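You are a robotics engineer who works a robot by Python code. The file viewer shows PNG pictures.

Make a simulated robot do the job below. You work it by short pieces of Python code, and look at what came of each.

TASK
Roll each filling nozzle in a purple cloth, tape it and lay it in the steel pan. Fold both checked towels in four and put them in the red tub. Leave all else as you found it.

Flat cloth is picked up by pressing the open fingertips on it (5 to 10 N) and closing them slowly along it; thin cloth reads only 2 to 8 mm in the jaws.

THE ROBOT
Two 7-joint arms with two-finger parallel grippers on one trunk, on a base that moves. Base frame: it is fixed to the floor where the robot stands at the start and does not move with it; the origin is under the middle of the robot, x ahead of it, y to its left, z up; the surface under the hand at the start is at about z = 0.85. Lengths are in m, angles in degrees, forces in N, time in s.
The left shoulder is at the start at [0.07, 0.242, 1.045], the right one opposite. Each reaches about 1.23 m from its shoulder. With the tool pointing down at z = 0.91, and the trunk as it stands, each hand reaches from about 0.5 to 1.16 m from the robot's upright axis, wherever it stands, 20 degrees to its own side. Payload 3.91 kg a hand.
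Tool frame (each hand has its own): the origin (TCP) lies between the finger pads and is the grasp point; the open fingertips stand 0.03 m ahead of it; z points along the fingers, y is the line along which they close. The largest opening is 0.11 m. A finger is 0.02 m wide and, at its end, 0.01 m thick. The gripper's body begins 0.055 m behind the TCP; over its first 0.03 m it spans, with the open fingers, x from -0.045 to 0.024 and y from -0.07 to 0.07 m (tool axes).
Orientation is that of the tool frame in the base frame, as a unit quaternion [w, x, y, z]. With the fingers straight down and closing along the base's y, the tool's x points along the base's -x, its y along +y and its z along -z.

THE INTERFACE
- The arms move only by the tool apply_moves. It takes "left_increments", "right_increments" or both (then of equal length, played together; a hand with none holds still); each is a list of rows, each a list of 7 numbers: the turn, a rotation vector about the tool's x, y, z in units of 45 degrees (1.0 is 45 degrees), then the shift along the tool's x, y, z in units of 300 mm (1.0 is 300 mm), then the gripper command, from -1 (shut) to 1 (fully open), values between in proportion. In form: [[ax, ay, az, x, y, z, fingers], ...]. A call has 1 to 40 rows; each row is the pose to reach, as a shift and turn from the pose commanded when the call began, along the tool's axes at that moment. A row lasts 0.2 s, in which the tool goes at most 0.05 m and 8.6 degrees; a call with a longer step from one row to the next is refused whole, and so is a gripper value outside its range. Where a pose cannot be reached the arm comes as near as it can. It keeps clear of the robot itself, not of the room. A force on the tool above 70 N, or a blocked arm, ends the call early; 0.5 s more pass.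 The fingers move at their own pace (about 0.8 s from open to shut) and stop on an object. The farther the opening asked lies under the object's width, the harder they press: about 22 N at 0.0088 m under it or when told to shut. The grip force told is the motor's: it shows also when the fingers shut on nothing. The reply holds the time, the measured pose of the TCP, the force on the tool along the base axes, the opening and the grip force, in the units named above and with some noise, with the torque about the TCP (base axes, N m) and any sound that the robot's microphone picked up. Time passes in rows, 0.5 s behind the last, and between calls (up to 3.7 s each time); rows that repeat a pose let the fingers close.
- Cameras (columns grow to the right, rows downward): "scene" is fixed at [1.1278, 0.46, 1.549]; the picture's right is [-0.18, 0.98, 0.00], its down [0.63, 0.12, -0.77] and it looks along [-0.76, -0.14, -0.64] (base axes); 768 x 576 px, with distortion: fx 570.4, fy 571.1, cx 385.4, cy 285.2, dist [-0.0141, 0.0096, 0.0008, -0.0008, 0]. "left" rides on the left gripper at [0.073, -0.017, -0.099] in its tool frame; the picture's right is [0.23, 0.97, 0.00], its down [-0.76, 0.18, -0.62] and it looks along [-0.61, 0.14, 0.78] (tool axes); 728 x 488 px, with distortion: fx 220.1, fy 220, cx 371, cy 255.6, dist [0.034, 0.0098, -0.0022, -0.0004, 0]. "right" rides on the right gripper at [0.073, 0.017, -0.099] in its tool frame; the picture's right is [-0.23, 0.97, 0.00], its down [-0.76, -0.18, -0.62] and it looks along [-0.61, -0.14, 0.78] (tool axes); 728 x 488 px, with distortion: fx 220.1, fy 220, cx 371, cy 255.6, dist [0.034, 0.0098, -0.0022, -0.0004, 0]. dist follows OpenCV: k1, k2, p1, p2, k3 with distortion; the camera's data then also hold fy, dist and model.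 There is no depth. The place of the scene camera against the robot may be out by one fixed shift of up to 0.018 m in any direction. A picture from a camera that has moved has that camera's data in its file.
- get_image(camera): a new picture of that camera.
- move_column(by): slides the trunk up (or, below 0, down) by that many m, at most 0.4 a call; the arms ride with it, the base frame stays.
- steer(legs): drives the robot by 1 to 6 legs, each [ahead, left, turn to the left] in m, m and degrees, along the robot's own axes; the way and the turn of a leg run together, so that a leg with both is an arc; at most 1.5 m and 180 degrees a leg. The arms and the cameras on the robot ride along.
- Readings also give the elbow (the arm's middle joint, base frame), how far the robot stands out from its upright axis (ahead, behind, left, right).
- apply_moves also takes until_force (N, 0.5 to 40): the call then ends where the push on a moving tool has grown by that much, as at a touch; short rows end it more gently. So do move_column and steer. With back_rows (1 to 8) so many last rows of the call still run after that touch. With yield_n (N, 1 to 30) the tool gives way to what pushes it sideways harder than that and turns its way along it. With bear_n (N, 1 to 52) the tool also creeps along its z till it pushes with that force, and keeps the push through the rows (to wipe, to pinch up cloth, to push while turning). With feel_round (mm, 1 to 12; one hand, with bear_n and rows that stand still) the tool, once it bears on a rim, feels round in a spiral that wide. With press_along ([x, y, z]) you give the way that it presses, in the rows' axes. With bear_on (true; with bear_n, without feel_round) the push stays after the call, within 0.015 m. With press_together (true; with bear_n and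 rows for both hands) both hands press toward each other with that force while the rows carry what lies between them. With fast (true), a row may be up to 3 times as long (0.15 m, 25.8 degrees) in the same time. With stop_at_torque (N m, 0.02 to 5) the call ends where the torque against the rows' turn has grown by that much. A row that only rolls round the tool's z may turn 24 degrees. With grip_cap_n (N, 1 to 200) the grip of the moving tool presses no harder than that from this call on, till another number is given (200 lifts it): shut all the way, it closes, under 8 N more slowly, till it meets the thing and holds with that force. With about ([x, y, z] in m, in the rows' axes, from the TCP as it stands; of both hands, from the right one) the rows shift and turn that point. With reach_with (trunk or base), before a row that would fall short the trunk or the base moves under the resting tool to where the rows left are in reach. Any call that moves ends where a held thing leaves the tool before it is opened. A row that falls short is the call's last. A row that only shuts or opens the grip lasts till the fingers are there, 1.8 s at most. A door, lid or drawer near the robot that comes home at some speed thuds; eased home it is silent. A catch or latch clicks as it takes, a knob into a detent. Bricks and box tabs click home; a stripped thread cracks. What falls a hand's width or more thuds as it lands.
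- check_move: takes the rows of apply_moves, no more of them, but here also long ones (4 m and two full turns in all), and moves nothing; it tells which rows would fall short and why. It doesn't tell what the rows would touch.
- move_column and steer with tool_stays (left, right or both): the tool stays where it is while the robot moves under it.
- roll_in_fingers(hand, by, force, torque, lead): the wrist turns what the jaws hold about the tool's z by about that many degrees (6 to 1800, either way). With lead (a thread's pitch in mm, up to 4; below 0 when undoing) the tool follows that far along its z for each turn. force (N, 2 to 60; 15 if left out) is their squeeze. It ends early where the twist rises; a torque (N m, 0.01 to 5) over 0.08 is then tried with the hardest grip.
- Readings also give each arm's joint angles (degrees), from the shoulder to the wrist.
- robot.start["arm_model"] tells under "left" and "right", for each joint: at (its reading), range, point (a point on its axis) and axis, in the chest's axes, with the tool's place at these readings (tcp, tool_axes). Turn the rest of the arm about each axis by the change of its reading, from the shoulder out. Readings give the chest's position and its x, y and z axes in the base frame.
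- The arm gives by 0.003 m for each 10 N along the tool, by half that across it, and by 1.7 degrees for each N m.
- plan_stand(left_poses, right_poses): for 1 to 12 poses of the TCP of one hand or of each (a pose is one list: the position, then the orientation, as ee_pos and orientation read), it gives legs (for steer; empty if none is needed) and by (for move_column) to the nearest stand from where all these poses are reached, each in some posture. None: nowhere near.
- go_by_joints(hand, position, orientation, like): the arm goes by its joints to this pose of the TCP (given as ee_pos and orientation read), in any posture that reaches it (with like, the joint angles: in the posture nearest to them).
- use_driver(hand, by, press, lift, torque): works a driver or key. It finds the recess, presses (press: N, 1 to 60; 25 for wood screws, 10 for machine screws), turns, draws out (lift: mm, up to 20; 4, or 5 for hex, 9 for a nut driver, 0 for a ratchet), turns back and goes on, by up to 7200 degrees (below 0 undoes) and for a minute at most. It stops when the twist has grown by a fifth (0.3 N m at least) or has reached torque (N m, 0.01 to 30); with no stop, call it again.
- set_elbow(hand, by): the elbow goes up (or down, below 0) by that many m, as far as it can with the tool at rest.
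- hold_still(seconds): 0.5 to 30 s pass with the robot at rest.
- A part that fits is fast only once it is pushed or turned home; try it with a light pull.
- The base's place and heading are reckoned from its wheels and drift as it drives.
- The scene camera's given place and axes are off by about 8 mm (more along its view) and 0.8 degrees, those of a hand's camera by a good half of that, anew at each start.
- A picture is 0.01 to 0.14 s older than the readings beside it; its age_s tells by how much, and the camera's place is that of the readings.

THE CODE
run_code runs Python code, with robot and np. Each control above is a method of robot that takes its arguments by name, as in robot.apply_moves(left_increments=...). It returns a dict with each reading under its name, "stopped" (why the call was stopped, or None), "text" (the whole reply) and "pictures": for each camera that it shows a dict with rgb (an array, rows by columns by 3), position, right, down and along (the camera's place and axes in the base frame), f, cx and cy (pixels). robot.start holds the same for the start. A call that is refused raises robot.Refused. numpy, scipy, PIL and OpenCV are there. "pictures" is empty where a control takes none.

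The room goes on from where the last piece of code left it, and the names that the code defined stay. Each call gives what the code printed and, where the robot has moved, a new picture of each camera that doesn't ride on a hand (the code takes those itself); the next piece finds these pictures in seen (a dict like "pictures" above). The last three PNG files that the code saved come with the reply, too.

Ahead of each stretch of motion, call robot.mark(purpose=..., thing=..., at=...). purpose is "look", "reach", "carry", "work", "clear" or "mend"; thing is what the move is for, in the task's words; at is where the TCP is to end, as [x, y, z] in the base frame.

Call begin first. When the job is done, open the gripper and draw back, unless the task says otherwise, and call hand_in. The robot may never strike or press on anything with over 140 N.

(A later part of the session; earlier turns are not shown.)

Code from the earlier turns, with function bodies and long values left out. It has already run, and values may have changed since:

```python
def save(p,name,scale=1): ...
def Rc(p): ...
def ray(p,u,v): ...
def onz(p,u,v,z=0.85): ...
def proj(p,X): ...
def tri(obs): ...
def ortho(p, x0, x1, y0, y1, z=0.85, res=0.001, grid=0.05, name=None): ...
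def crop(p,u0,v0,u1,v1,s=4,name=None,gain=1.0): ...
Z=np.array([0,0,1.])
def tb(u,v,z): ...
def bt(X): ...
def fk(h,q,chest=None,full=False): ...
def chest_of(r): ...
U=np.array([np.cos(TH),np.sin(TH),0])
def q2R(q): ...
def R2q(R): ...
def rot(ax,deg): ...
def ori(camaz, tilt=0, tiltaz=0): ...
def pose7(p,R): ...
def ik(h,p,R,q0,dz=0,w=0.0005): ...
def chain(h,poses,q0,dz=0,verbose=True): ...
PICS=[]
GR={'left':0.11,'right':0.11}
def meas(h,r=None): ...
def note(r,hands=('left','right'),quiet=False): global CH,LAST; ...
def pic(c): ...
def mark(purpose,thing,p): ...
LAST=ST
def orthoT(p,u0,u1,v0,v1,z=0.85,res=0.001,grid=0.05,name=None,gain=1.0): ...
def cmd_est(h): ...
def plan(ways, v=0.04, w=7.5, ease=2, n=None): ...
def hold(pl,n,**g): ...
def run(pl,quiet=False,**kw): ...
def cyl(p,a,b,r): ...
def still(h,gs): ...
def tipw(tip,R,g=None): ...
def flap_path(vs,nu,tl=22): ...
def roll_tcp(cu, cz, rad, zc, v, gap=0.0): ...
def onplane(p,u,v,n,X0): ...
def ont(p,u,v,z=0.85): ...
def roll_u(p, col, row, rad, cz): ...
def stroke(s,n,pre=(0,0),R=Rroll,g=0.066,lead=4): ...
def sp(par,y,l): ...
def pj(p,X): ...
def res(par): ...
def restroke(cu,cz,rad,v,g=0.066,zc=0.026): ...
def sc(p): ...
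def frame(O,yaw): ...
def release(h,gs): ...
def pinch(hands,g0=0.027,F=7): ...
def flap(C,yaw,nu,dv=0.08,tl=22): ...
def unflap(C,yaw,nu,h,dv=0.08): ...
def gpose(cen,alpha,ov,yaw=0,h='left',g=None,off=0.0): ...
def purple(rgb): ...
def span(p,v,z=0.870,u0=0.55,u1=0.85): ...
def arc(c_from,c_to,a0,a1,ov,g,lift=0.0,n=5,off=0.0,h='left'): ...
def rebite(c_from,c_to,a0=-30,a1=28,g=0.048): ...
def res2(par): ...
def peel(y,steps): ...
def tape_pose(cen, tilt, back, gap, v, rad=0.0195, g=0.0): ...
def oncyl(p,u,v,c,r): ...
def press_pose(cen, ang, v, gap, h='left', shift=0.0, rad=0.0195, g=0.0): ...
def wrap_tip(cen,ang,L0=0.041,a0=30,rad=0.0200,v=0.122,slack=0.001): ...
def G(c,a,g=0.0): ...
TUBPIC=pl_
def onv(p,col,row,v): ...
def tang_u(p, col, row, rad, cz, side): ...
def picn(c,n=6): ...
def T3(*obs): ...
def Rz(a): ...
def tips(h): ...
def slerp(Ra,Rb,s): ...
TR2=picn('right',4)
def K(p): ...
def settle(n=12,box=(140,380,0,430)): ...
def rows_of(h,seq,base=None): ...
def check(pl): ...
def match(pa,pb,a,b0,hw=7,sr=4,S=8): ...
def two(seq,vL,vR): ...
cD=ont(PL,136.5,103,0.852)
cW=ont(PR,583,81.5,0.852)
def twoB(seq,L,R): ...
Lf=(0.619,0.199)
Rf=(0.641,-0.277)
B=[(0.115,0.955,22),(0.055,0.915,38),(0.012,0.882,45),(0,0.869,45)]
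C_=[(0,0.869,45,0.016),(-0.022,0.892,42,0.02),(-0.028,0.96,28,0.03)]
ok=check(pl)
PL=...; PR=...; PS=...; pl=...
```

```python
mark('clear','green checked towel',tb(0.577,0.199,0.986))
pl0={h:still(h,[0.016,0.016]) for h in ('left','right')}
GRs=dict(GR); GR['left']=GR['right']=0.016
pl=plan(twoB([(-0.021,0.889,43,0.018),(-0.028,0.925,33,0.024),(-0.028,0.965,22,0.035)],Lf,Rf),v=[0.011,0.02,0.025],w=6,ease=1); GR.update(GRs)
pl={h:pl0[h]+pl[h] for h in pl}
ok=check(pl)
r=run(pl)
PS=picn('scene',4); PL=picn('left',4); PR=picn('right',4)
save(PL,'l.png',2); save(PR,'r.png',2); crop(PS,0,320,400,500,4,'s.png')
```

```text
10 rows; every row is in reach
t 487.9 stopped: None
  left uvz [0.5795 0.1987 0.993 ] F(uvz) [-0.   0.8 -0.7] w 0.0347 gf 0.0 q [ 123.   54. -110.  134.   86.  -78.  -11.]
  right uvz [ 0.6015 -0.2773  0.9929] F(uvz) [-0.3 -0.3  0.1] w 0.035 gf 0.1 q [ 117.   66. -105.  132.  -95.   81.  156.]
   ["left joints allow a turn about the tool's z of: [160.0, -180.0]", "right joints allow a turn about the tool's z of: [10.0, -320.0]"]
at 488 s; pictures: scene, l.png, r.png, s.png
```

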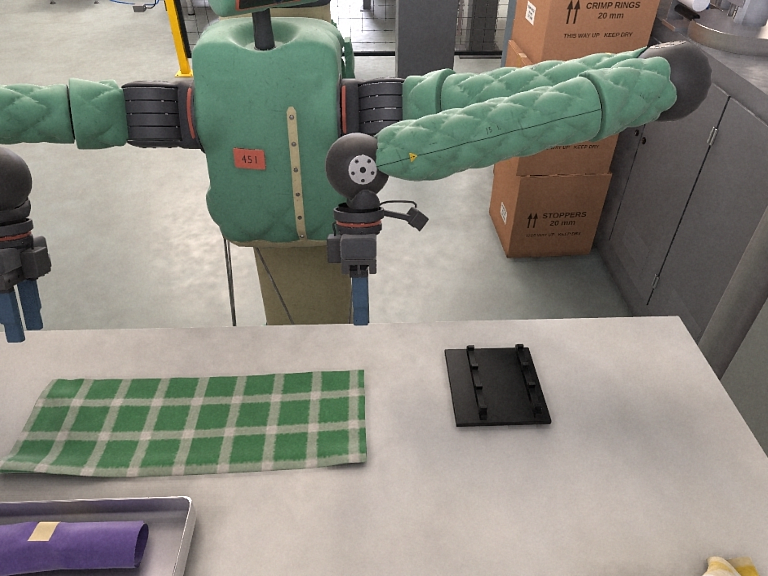

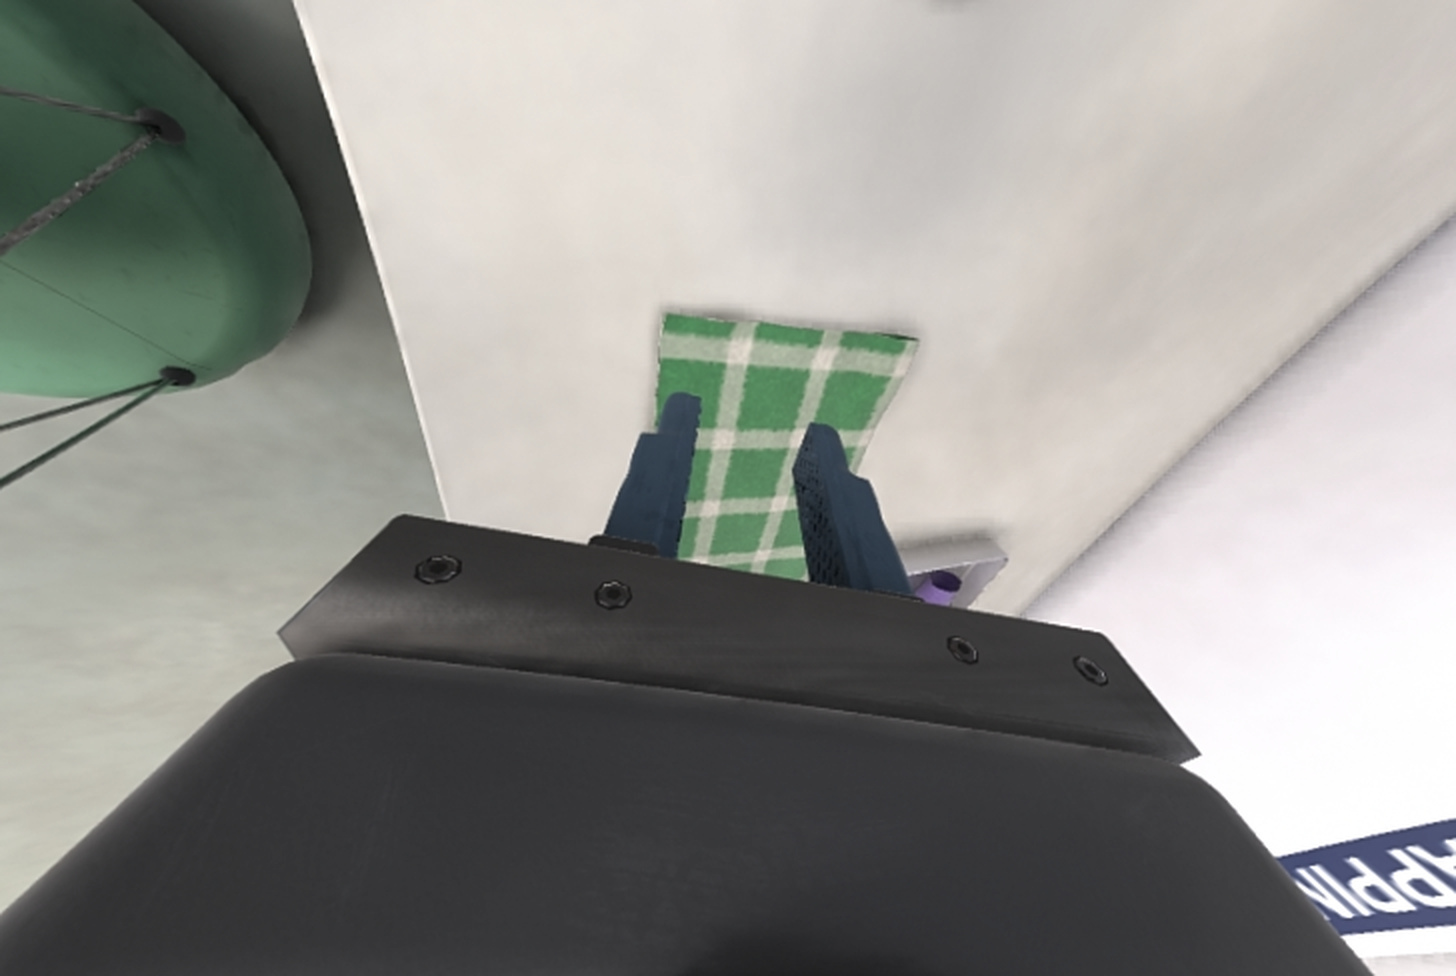

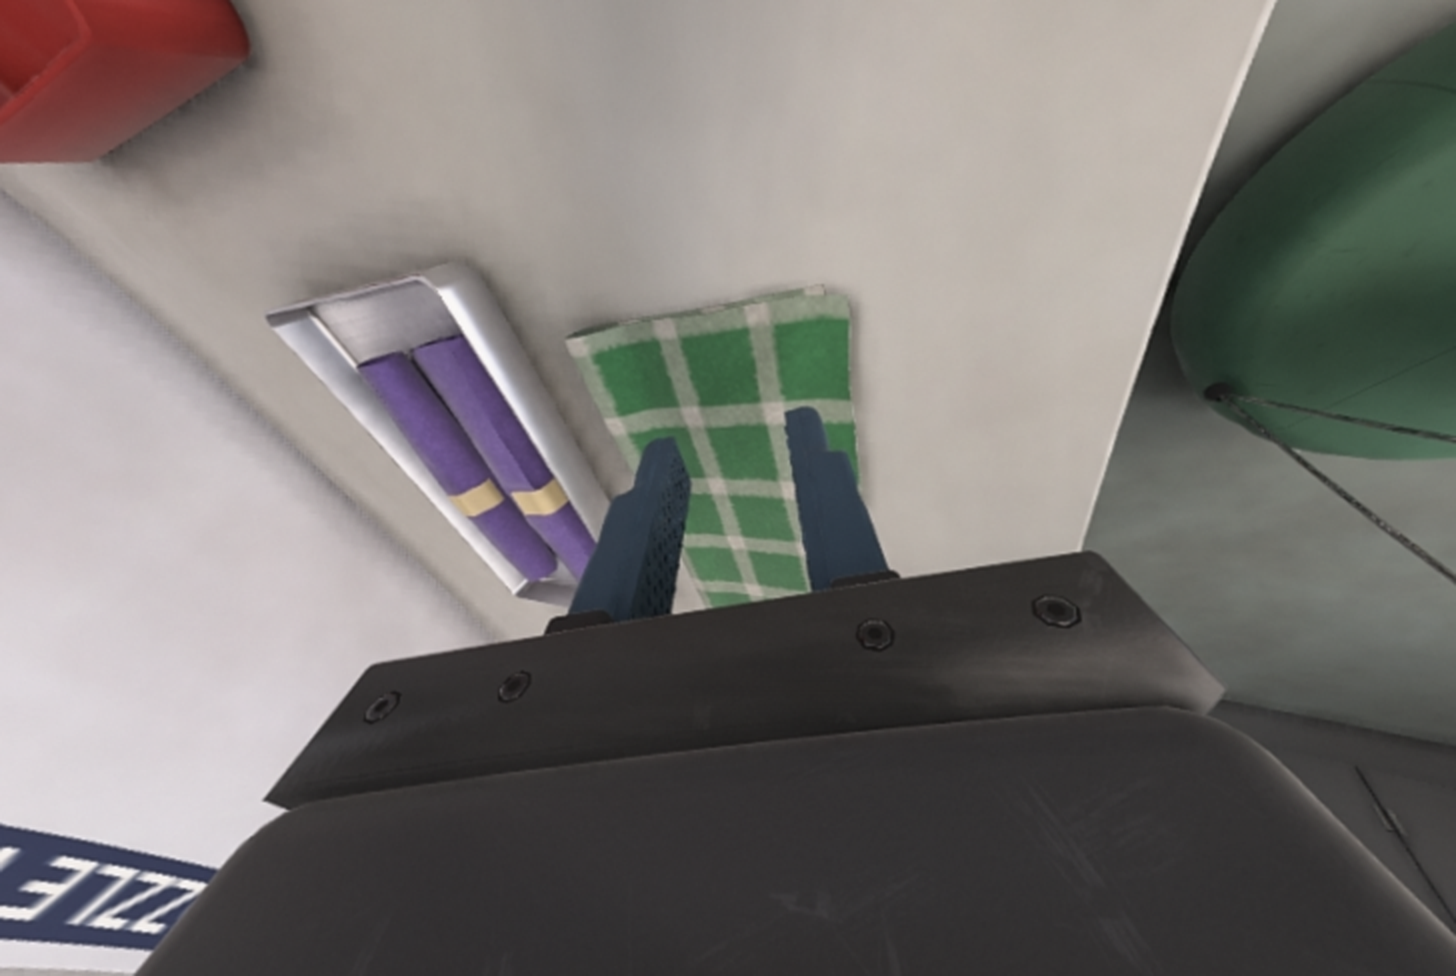

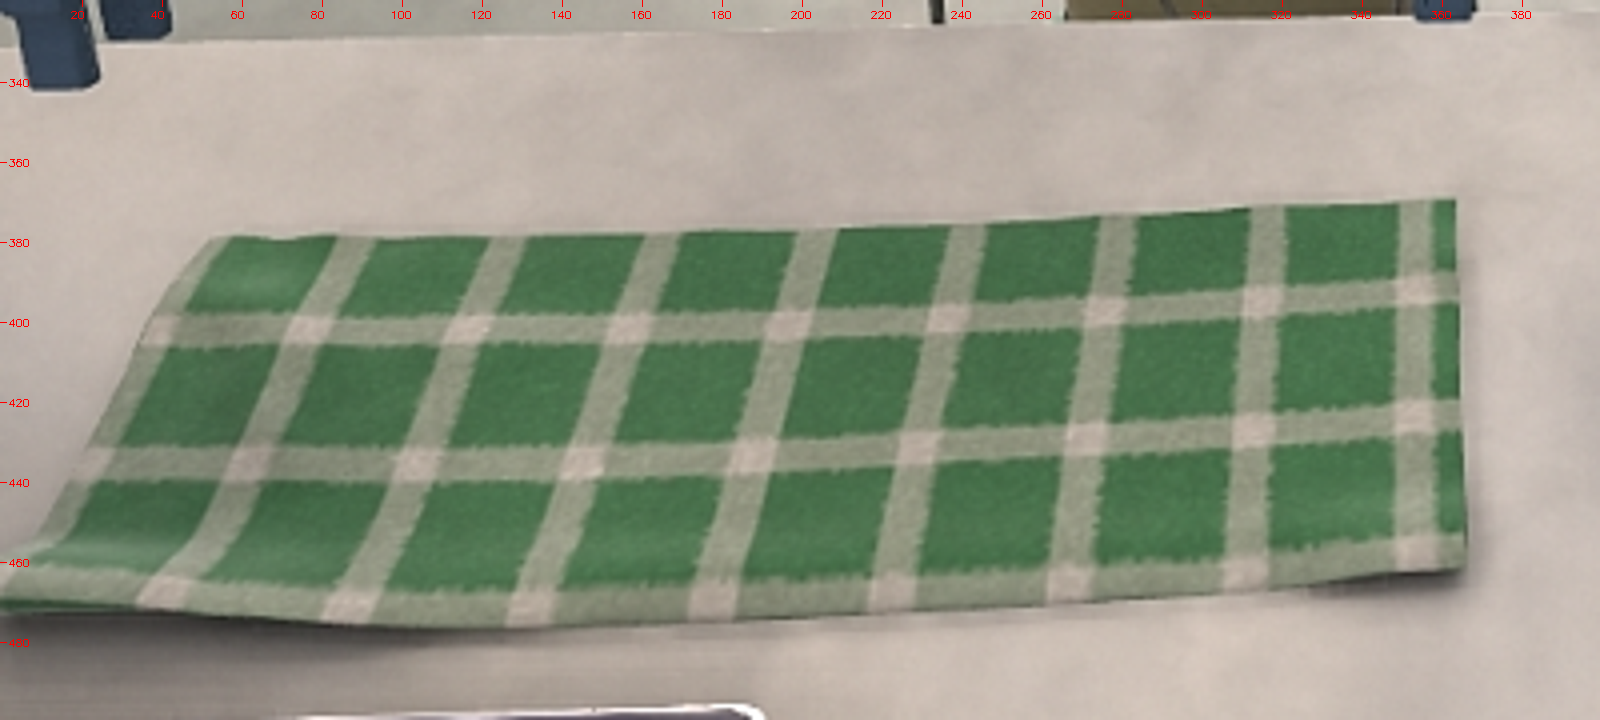

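```python
print('L',[np.round(ont(PL,*c,0.854),4) for c in [(331.5,156.5),(459,169.5)]],'R',[np.round(ont(PR,*c,0.854),4) for c in [(425,147),(412,142.5),(283,169)]])
print('S',[np.round(ont(sc(PS),*c,0.854),4) for c in [(363.5,369),(366,461),(53,379),(203,376),(178,474)]])
orthoT(sc(PS),0.5,0.9,-0.35,0.3,0.854,0.0006,0.05,'o.png')
save(TUBPIC,'t.png',2); print(bt(TUBPIC['position']))
save(TR2,'t2.png',2); print(bt(TR2['position']))
```

```text
L [array([0.5902, 0.2055, 0.854 ]), array([0.759 , 0.2078, 0.854 ])] R [array([ 0.5993, -0.2897,  0.854 ]), array([ 0.611 , -0.2952,  0.854 ]), array([ 0.7814, -0.2868,  0.854 ])]
S [array([0.5889, 0.2009, 0.854 ]), array([0.7588, 0.2042, 0.854 ]), array([ 0.5951, -0.2934,  0.854 ]), array([ 0.596 , -0.0555,  0.854 ]), array([ 0.7713, -0.0521,  0.854 ])]
[ 0.5481 -0.1541  1.0077]
[ 0.5006 -0.3302  1.336 ]
at 488 s; pictures: o.png, t.png, t2.png
```

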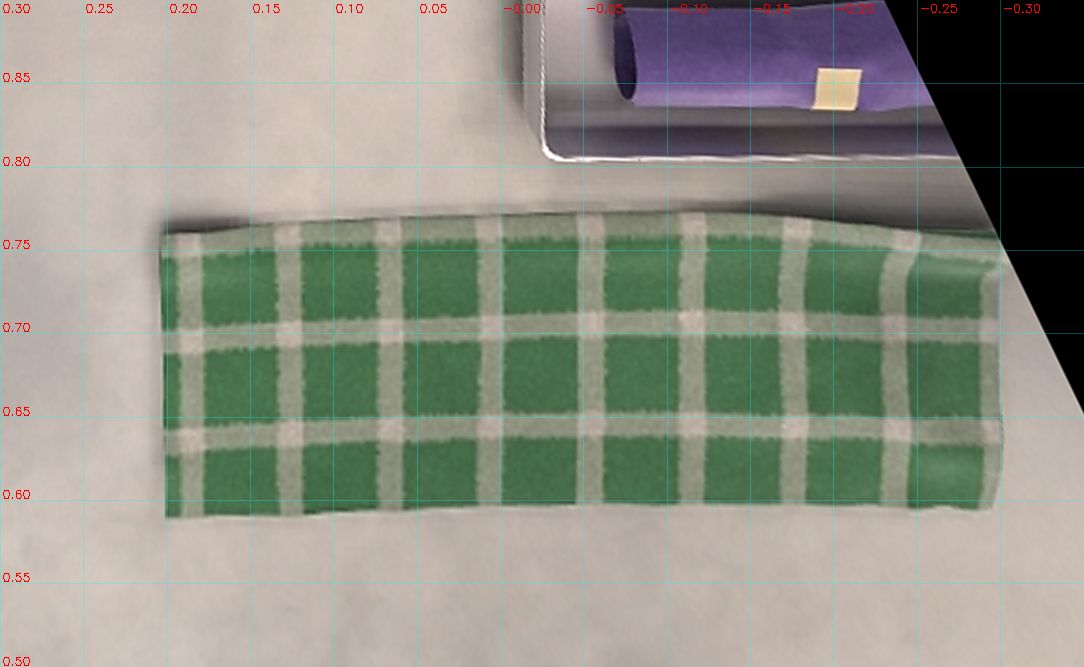

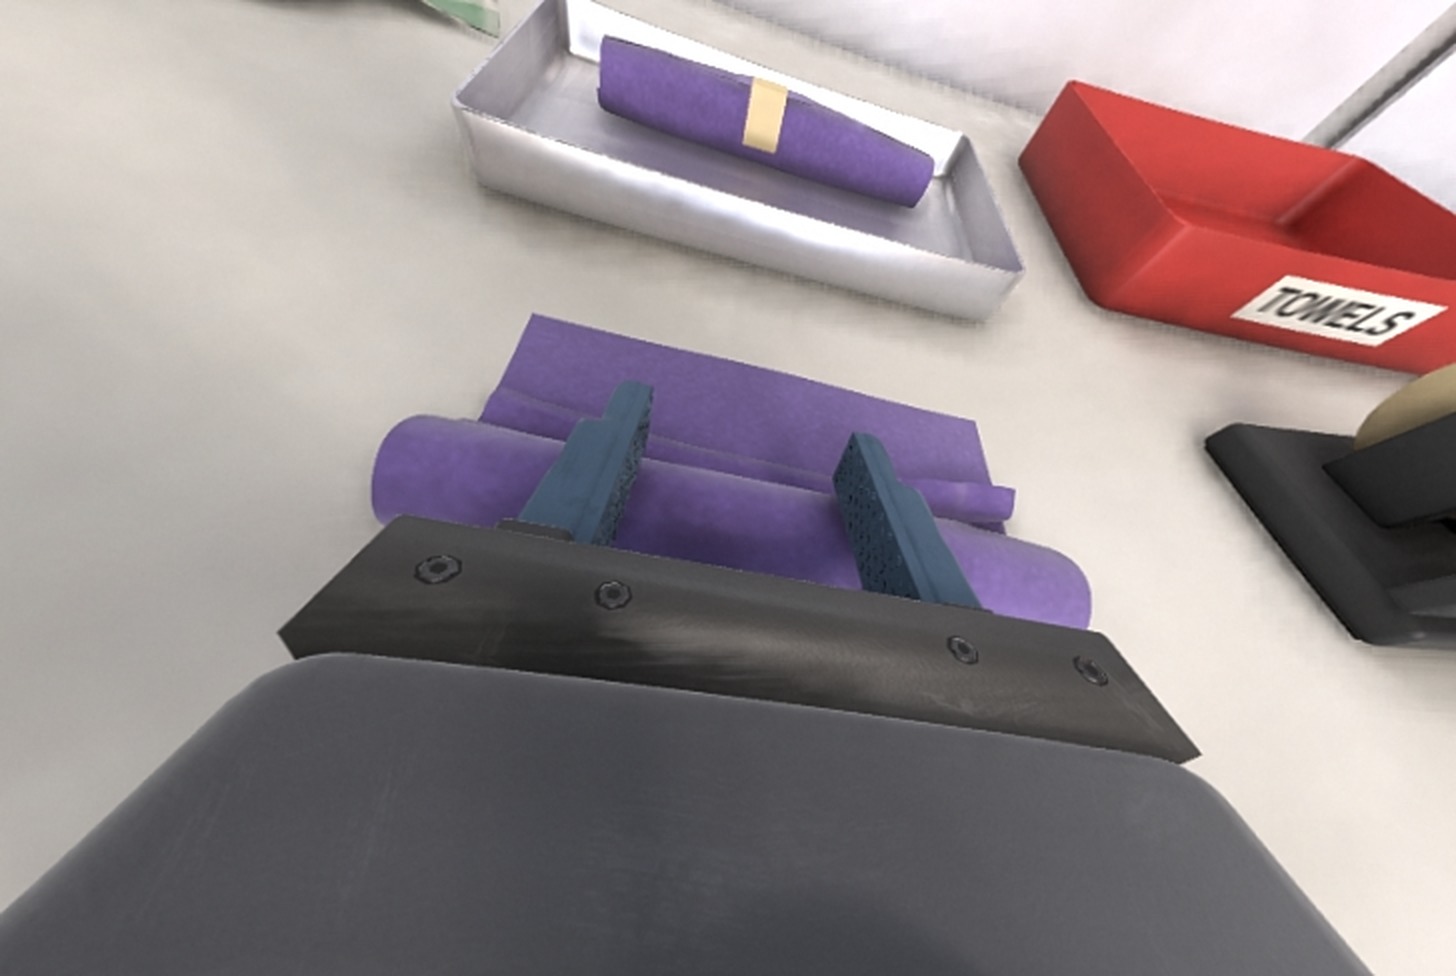

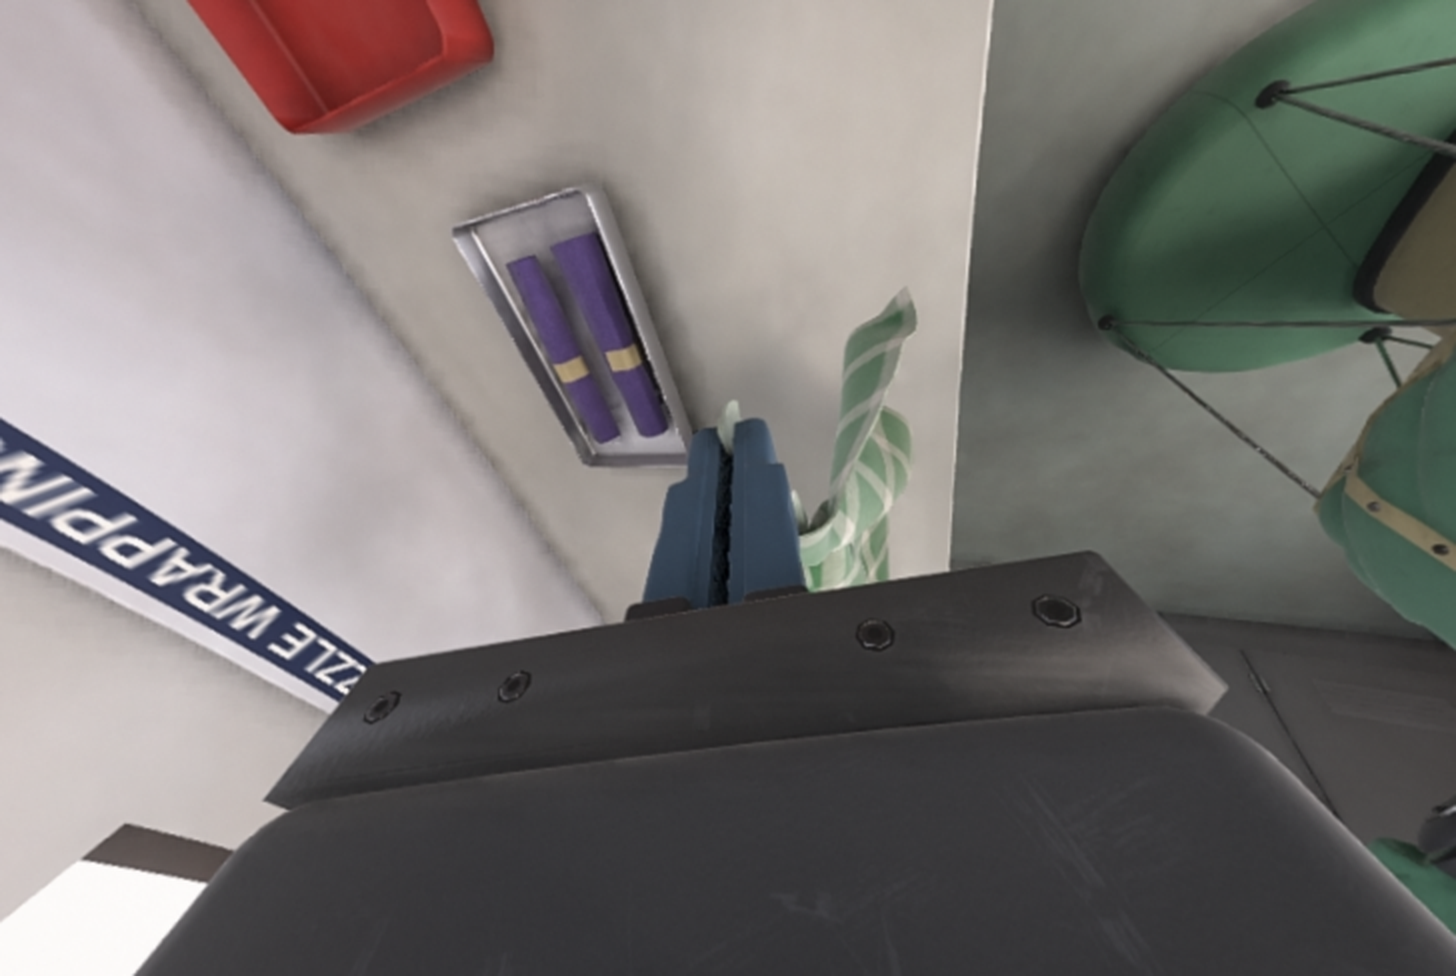

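```python
print({k:v for k,v in LAST.items() if 'robot' in k or 'chest' in k or 'base' in k or 'trunk' in k or 'stands' in k})
print('U az',np.degrees(np.arctan2(U[1],U[0])))
print(r['text'])
```

```text
{'trunk travel left (down, up)': [-0.496, 0.444], 'robot x, y, heading': [-0.0293, 0.0067, 12.2], 'stands out': [0.66, 0.27, 0.75, 0.81], 'chest position': [-0.0197, 0.007, 1.05], 'chest axes': [[0.9772, 0.2123, -0.0075], [-0.2123, 0.9772, 0.0006], [0.0074, 0.001, 1.0]]}
U az 12.2
t: 487.9
left_ee_pos: [0.5244, 0.3167, 0.993]
left_orientation: [0.12, 0.618, 0.763, 0.149]
left_wrist_force: [-0.2, 0.8, -0.7]
left_ft_torque: [-0.1, -0.05, -0.04]
left_grip_width: 0.0347
left_grasp_force: 0.0
left_joint angles: [122.6, 54.0, -109.7, 134.2, 86.2, -77.7, -10.6]
left_elbow: [0.192, 0.729, 1.227]
right_ee_pos: [0.6465, -0.1439, 0.9929]
right_orientation: [-0.151, 0.763, -0.617, 0.12]
right_wrist_force: [-0.2, -0.3, 0.1]
right_ft_torque: [0.04, -0.03, 0.01]
right_grip_width: 0.035
right_grasp_force: 0.1
right_joint angles: [117.4, 66.2, -104.6, 131.8, -95.4, 81.0, 155.9]
right_elbow: [0.416, -0.638, 1.158]
left joints allow a turn about the tool's z of: [160.0, -180.0]
right joints allow a turn about the tool's z of: [10.0, -320.0]
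trunk travel left (down, up): [-0.496, 0.444]
robot x, y, heading: [-0.0293, 0.0067, 12.2]
stands out: [0.66, 0.27, 0.75, 0.81]
chest position: [-0.0197, 0.007, 1.05]
chest axes: [[0.9772, 0.2123, -0.0075], [-0.2123, 0.9772, 0.0006], [0.0074, 0.001, 1.0]]
at 488 s; pictures: none, as the robot has not moved
```

```python
def base_uv():
    x,y,hd=LAST['robot x, y, heading']; b=bt(np.array([x,y,0.])); return b[0],b[1],hd-12.2
def remap(p,R,stand):
    u0,v0,h0=base_uv(); u1,v1,h1=stand; a=np.radians(h0-h1); c,s=np.cos(a),np.sin(a)
    d=np.array(p,float)-[u1,v1,0]; return np.array([u0+c*d[0]-s*d[1],v0+s*d[0]+c*d[1],d[2]]),rot(Z,h0-h1)@R
def pair(uc,v,z,tilt,near,splay=0,g=None,sp_=0.14,yaw=0):
    far='left' if near=='right' else 'right'; out={}
    for h,sg,ca in((near,-1,180),(far,1,0)):
        R=rot(Z,yaw)@rot(U,-tilt)@ori(ca,splay,180 if sg>0 else 0)
        a=np.radians(yaw); out[h]=tipw((uc+sg*sp_/2*np.cos(a),v+sg*sp_/2*np.sin(a),z),R,g)
    return out
print(np.round(bt(pair(1,0,1,30,'left')['left'][1][:,2]),2))
LAY=[(-0.66,1.20,0),(-0.715,1.12,0),(-0.71,1.075,3),(-0.66,1.045,10),(-0.59,0.985,18),(-0.525,0.92,30),(-0.495,0.885,40),(-0.48,0.93,40),(-0.49,1.02,20)]
def emu(near,stand,splay=0):
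    seq={'left':[],'right':[]}
    if near=='right':
        for ca in (0,90,180):
            seq['right'].append(tipw((0.6,-0.25,1.0),ori(ca),0.05)); seq['left'].append(tipw((0.7,0.2,1.0),ori(45),0.05))
    for z in (0.95,0.853,1.22):
        for h,x in pair(0.685,-0.045,z,0,near,splay,0.05).items(): seq[h].append(x)
    n0=len(seq['left'])
    for v,z,t in LAY:
        for h,x in pair(1.01,v,z,t,near,splay,0.05).items(): seq[h].append((*remap(x[0],x[1],stand),0.05))
    r=robot.check_move(**{h+'_increments':rows_of(h,s) for h,s in seq.items()}); print(near,stand,splay,'first tub row',n0+1,':',r['text'][:700])
for near,stand,sp_ in [('left',(0.15,-0.28,-15),0),('left',(0.16,-0.40,0),0),('left',(0.16,-0.55,0),0),('left',(0.16,-0.45,0),8),('right',(0.15,-0.27,-35),0),('right',(0.16,-0.36,-20),0)]:
    try: emu(near,stand,sp_)
    except Exception as e: print(near,stand,e)
```

```text
[-0.   -0.5  -0.87]
left (0.15, -0.28, -15) 0 first tub row 4 : left hand would fall short: row 4, 5, 6, 12 (row 4: the arm would meet the other arm; short by 0.114 m and 7.0 degrees; another posture of the arm reaches the last pose; with reach_with the robot looks for a place from which the rows are in reach)
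right hand would fall short: row 5 (row 5: the arm would meet the other arm; short by 0.086 m and 0.0 degrees; another posture of the arm reaches the last pose; with reach_with the robot looks for a place from which the rows are in reach)
left (0.16, -0.4, 0) 0 first tub row 4 : left hand would fall short: row 4, 5, 7 (row 4: the arm would meet the other arm; short by 0.038 m and 0.0 degrees; another posture of the arm reaches the last pose; with reach_with the robot looks for a place from which the rows are in reach)
right hand would fall short: row 6, 7 (row 6: the arm would meet the other arm; short by 0.038 m and 3.0 degrees; another posture of the arm reaches the last pose; with reach_with the robot looks for a place from which the rows are in reach)
left (0.16, -0.55, 0) 0 first tub row 4 : every row is in reach
left (0.16, -0.45, 0) 8 first tub row 4 : every row is in reach
right (0.15, -0.27, -35) 0 first tub row 7 : every row is in reach
right (0.16, -0.36, -20) 0 first tub row 7 : every row is in reach
at 488 s; pictures: scene
```

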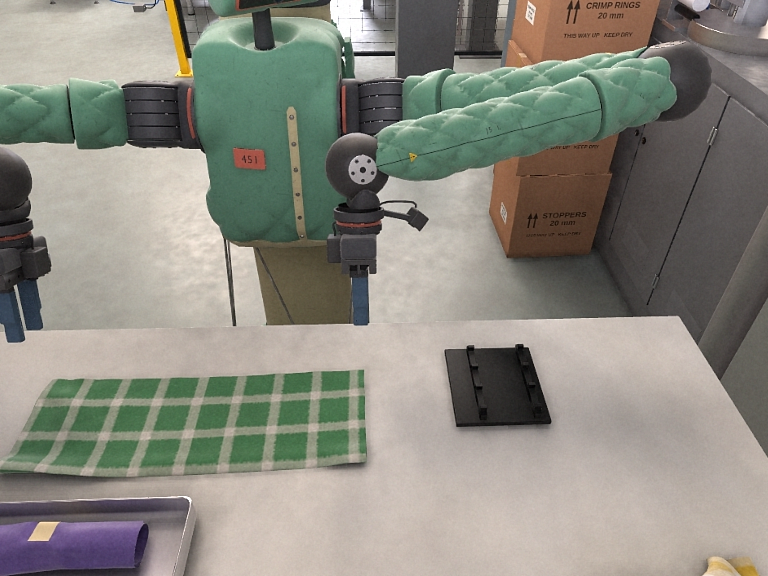

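```python
cands=[p for p in PICS if p['cam']=='left' and bt(p['position'])[2]>1.5]
P_=cands[-1]; print(bt(P_['position']))
orthoT(P_,-0.6,1.4,-2.6,0.2,0.0,0.003,0.2,'o1.png')
orthoT(P_,0.2,1.4,-1.8,0.0,0.85,0.0015,0.1,'o2.png')
rc=[p for p in PICS if p['cam']=='right']
for i,p in enumerate(PICS):
    c=pj(p,(1.01,-0.59,0.88))[0]; d=bt(p['position']); al=bt(np.array(p['along']))
    if p['cam']!='scene' and np.dot(al,np.array([1.01,-0.59,0.88])-d)>0 and 60<c[0]<668 and 40<c[1]<270 and (i==0 or np.linalg.norm(d-bt(PICS[i-1]['position']))>0.01): print(i,p['cam'],np.round(d,2),np.round(c))
```

```text
[0.7116 0.189  1.5461]
23 right [ 0.44 -0.59  1.13] [242. 115.]
57 right [ 0.5  -0.56  1.12] [181.  55.]
83 right [ 0.51 -0.6   1.08] [193.  79.]
84 right [ 0.53 -0.6   1.05] [184.  77.]
130 left [ 0.55 -0.15  1.01] [617. 111.]
131 right [ 0.52 -0.65  1.07] [215. 117.]
135 left [ 0.6  -0.15  1.01] [634. 129.]
153 right [ 0.54 -0.65  1.05] [207. 118.]
215 left [0.76 0.48 1.04] [398. 218.]
217 left [0.76 0.48 1.04] [398. 218.]
233 left [0.76 0.48 1.04] [398. 218.]
250 left [0.68 0.43 0.97] [430. 173.]
260 left [0.6  0.24 0.95] [421. 124.]
266 left [0.62 0.18 0.94] [423. 127.]
277 left [0.55 0.17 1.52] [280. 261.]
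303 left [0.65 0.13 1.59] [267.  74.]
315 left [0.65 0.13 1.59] [267.  74.]
at 488 s; pictures: o1.png, o2.png
```

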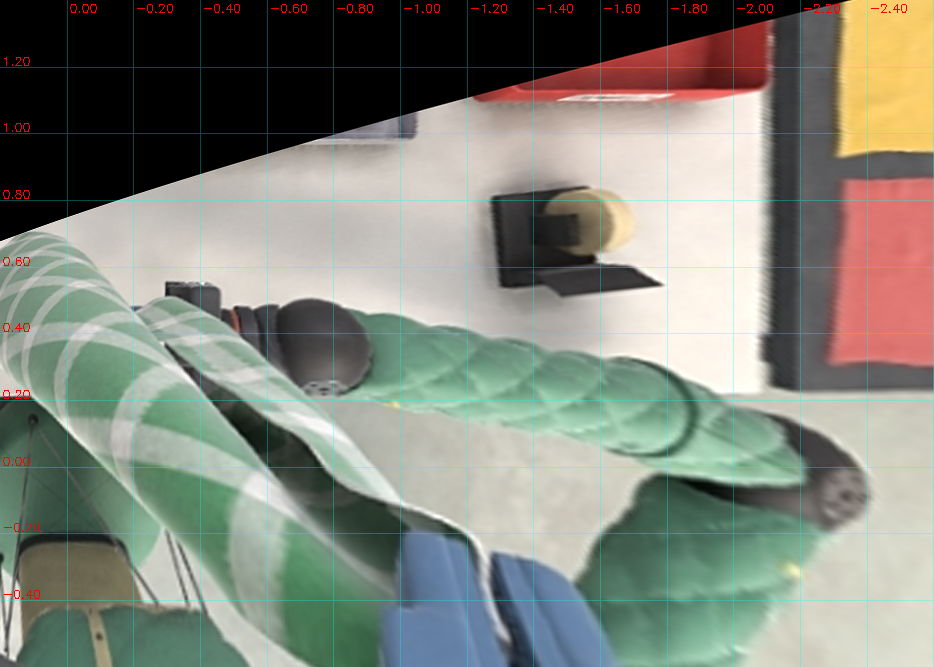

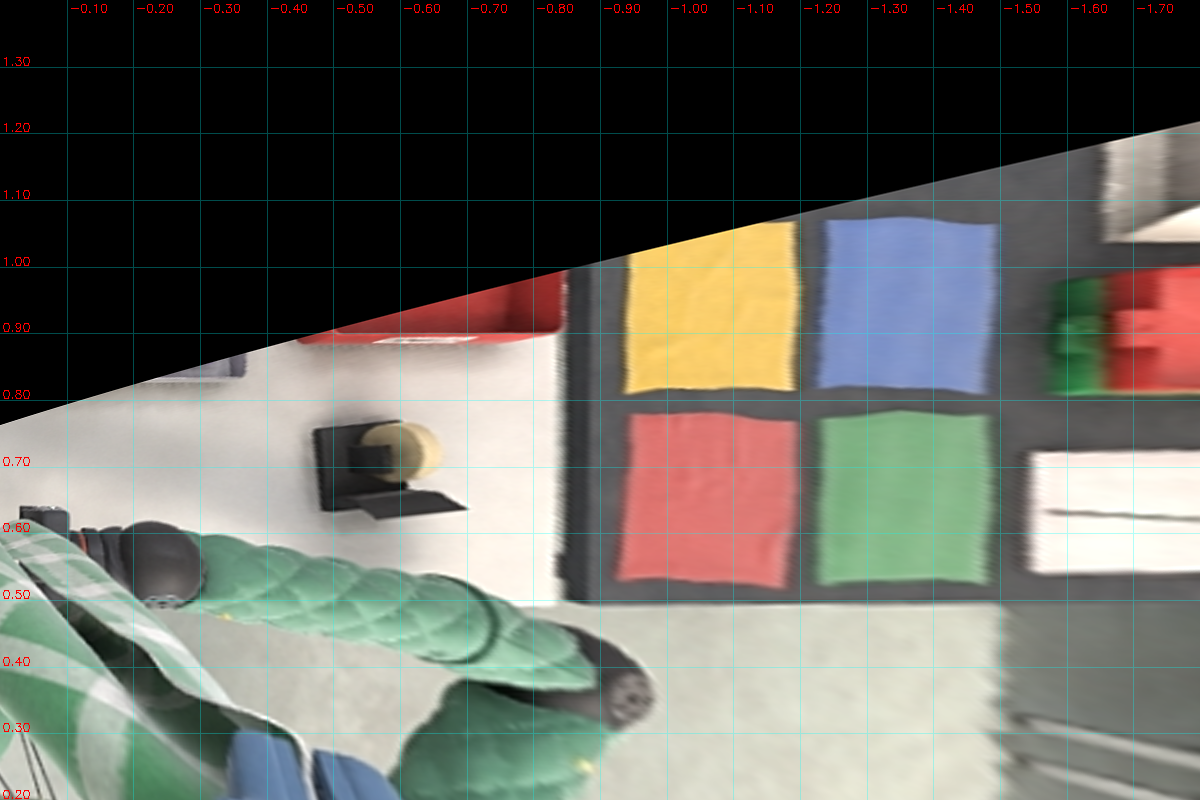

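```python
crop(PICS[303],200,20,340,130,8,'a.png',0.9); crop(PICS[23],150,50,330,180,6,'b.png'); crop(PICS[277],220,200,350,310,8,'c.png',0.9)
```

```text
at 488 s; pictures: a.png, b.png, c.png
```

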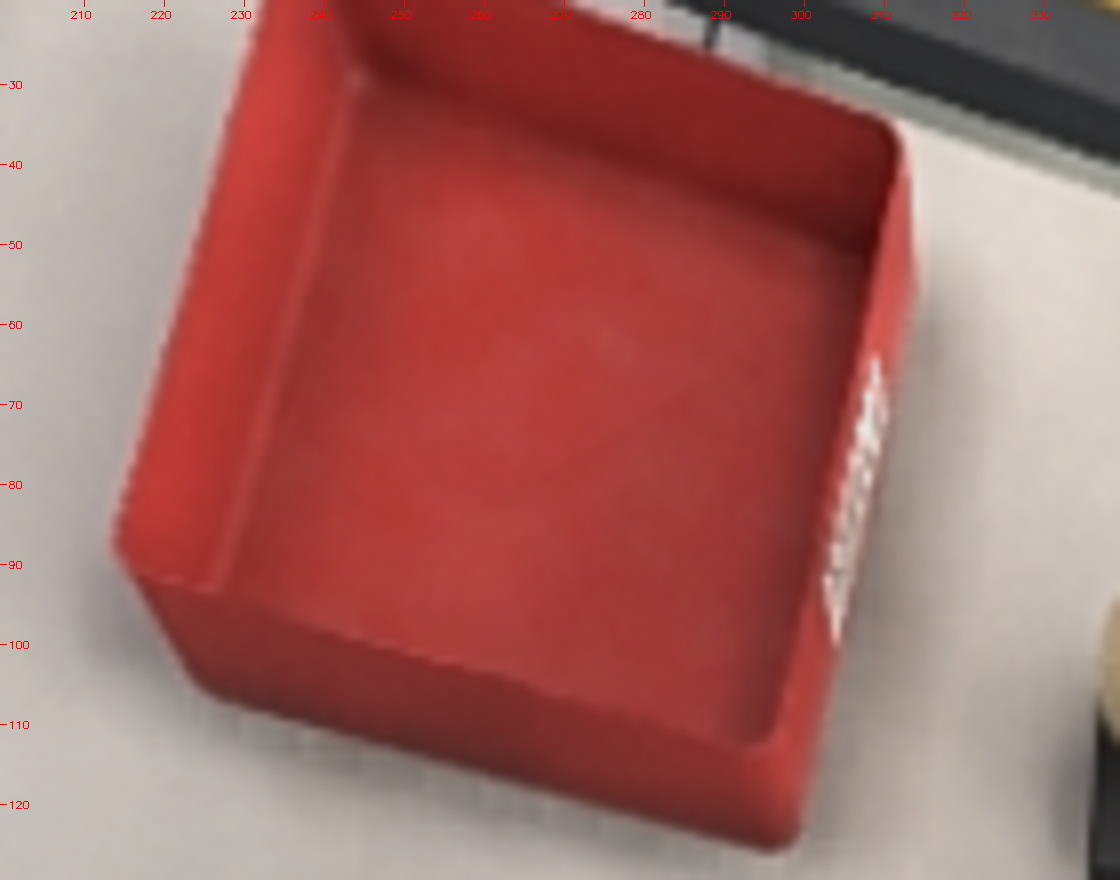

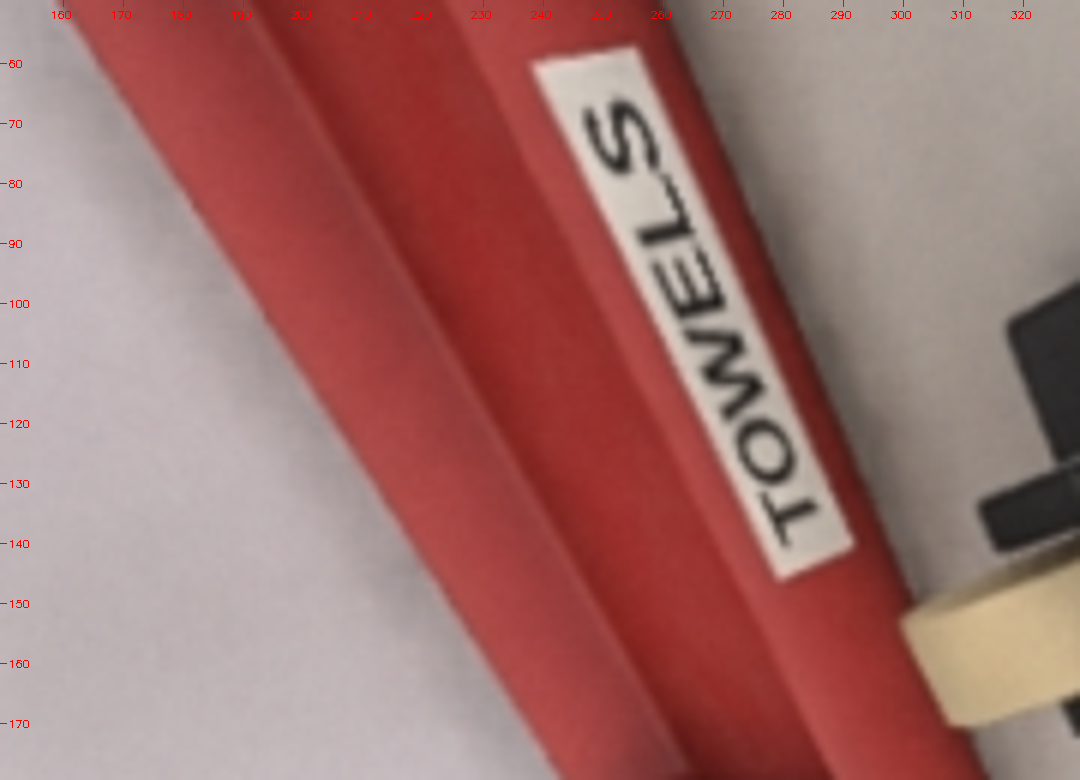

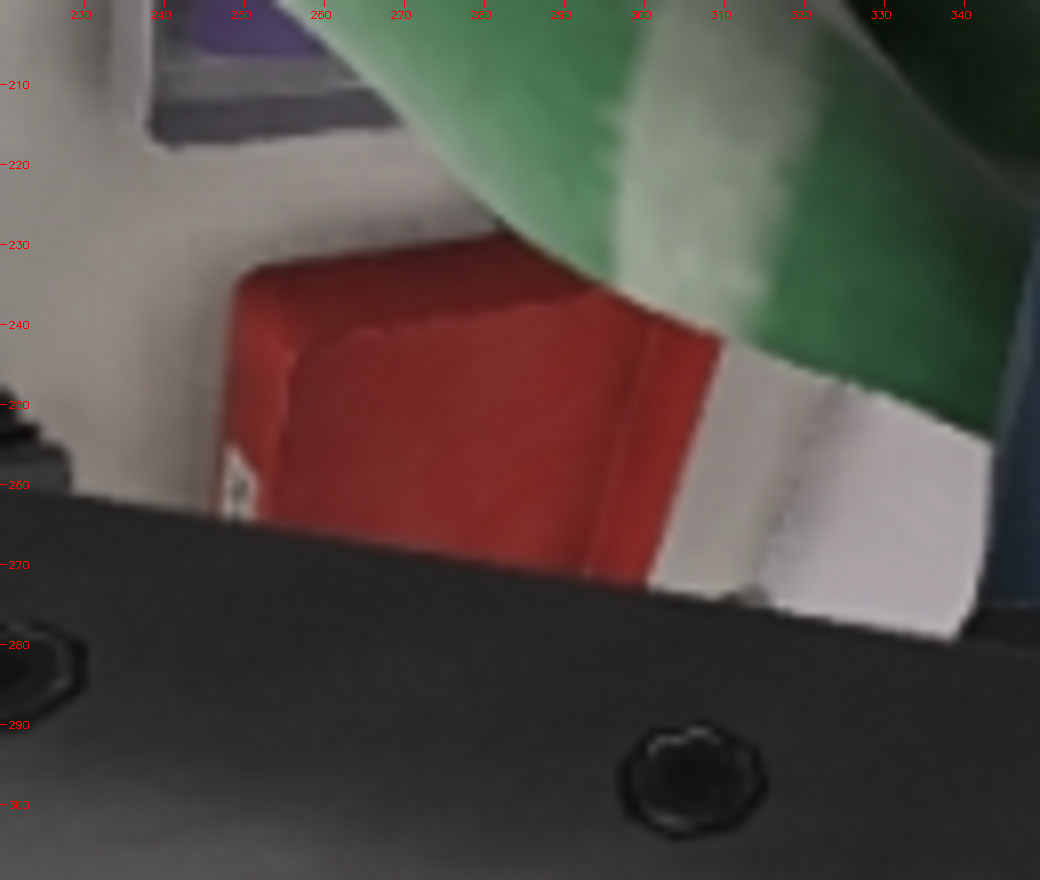

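```python
g0=0.052
pl=plan({'left':[tipw((0.60,0.07,0.95),ori(150,6,0),0.048),tipw((0.615,-0.04,0.895),ori(180),g0),tipw((0.615,-0.0455,0.856),ori(180),g0)],
         'right':[tipw((0.725,-0.16,0.95),ori(-30,6,0),0.048),tipw((0.755,-0.048,0.895),ori(0),g0),tipw((0.755,-0.043,0.856),ori(0),g0)]},v=[0.04,0.035,0.015],w=8)
if check(pl):
    mark('reach','green checked towel, middle line',tb(0.615,-0.0455,0.885))
    r=run(pl)
    PS=picn('scene',4); PL=picn('left',4); PR=picn('right',4)
    save(PL,'l.png',2); save(PR,'r.png',2); print(tips('left'),tips('right'))
```

```text
17 rows; every row is in reach
t 491.7 stopped: None
  left uvz [ 0.6161 -0.0449  0.8857] F(uvz) [-0.5  0.1 -0.5] w 0.0515 gf 0.1 q [ 113.   22. -112.  113.  105.  -70.   85.]
  right uvz [ 0.7555 -0.0436  0.8851] F(uvz) [-0.  -0.1  0.3] w 0.0521 gf 0.1 q [ 103.   31. -104.  100.  -80.   81.   67.]
   ["left joints allow a turn about the tool's z of: [250.0, -110.0]", "right joints allow a turn about the tool's z of: [110.0, -230.0]"]
[ 0.6162 -0.0449  0.8557] [ 0.7555 -0.0438  0.8551]
at 492 s; pictures: scene, l.png, r.png
```

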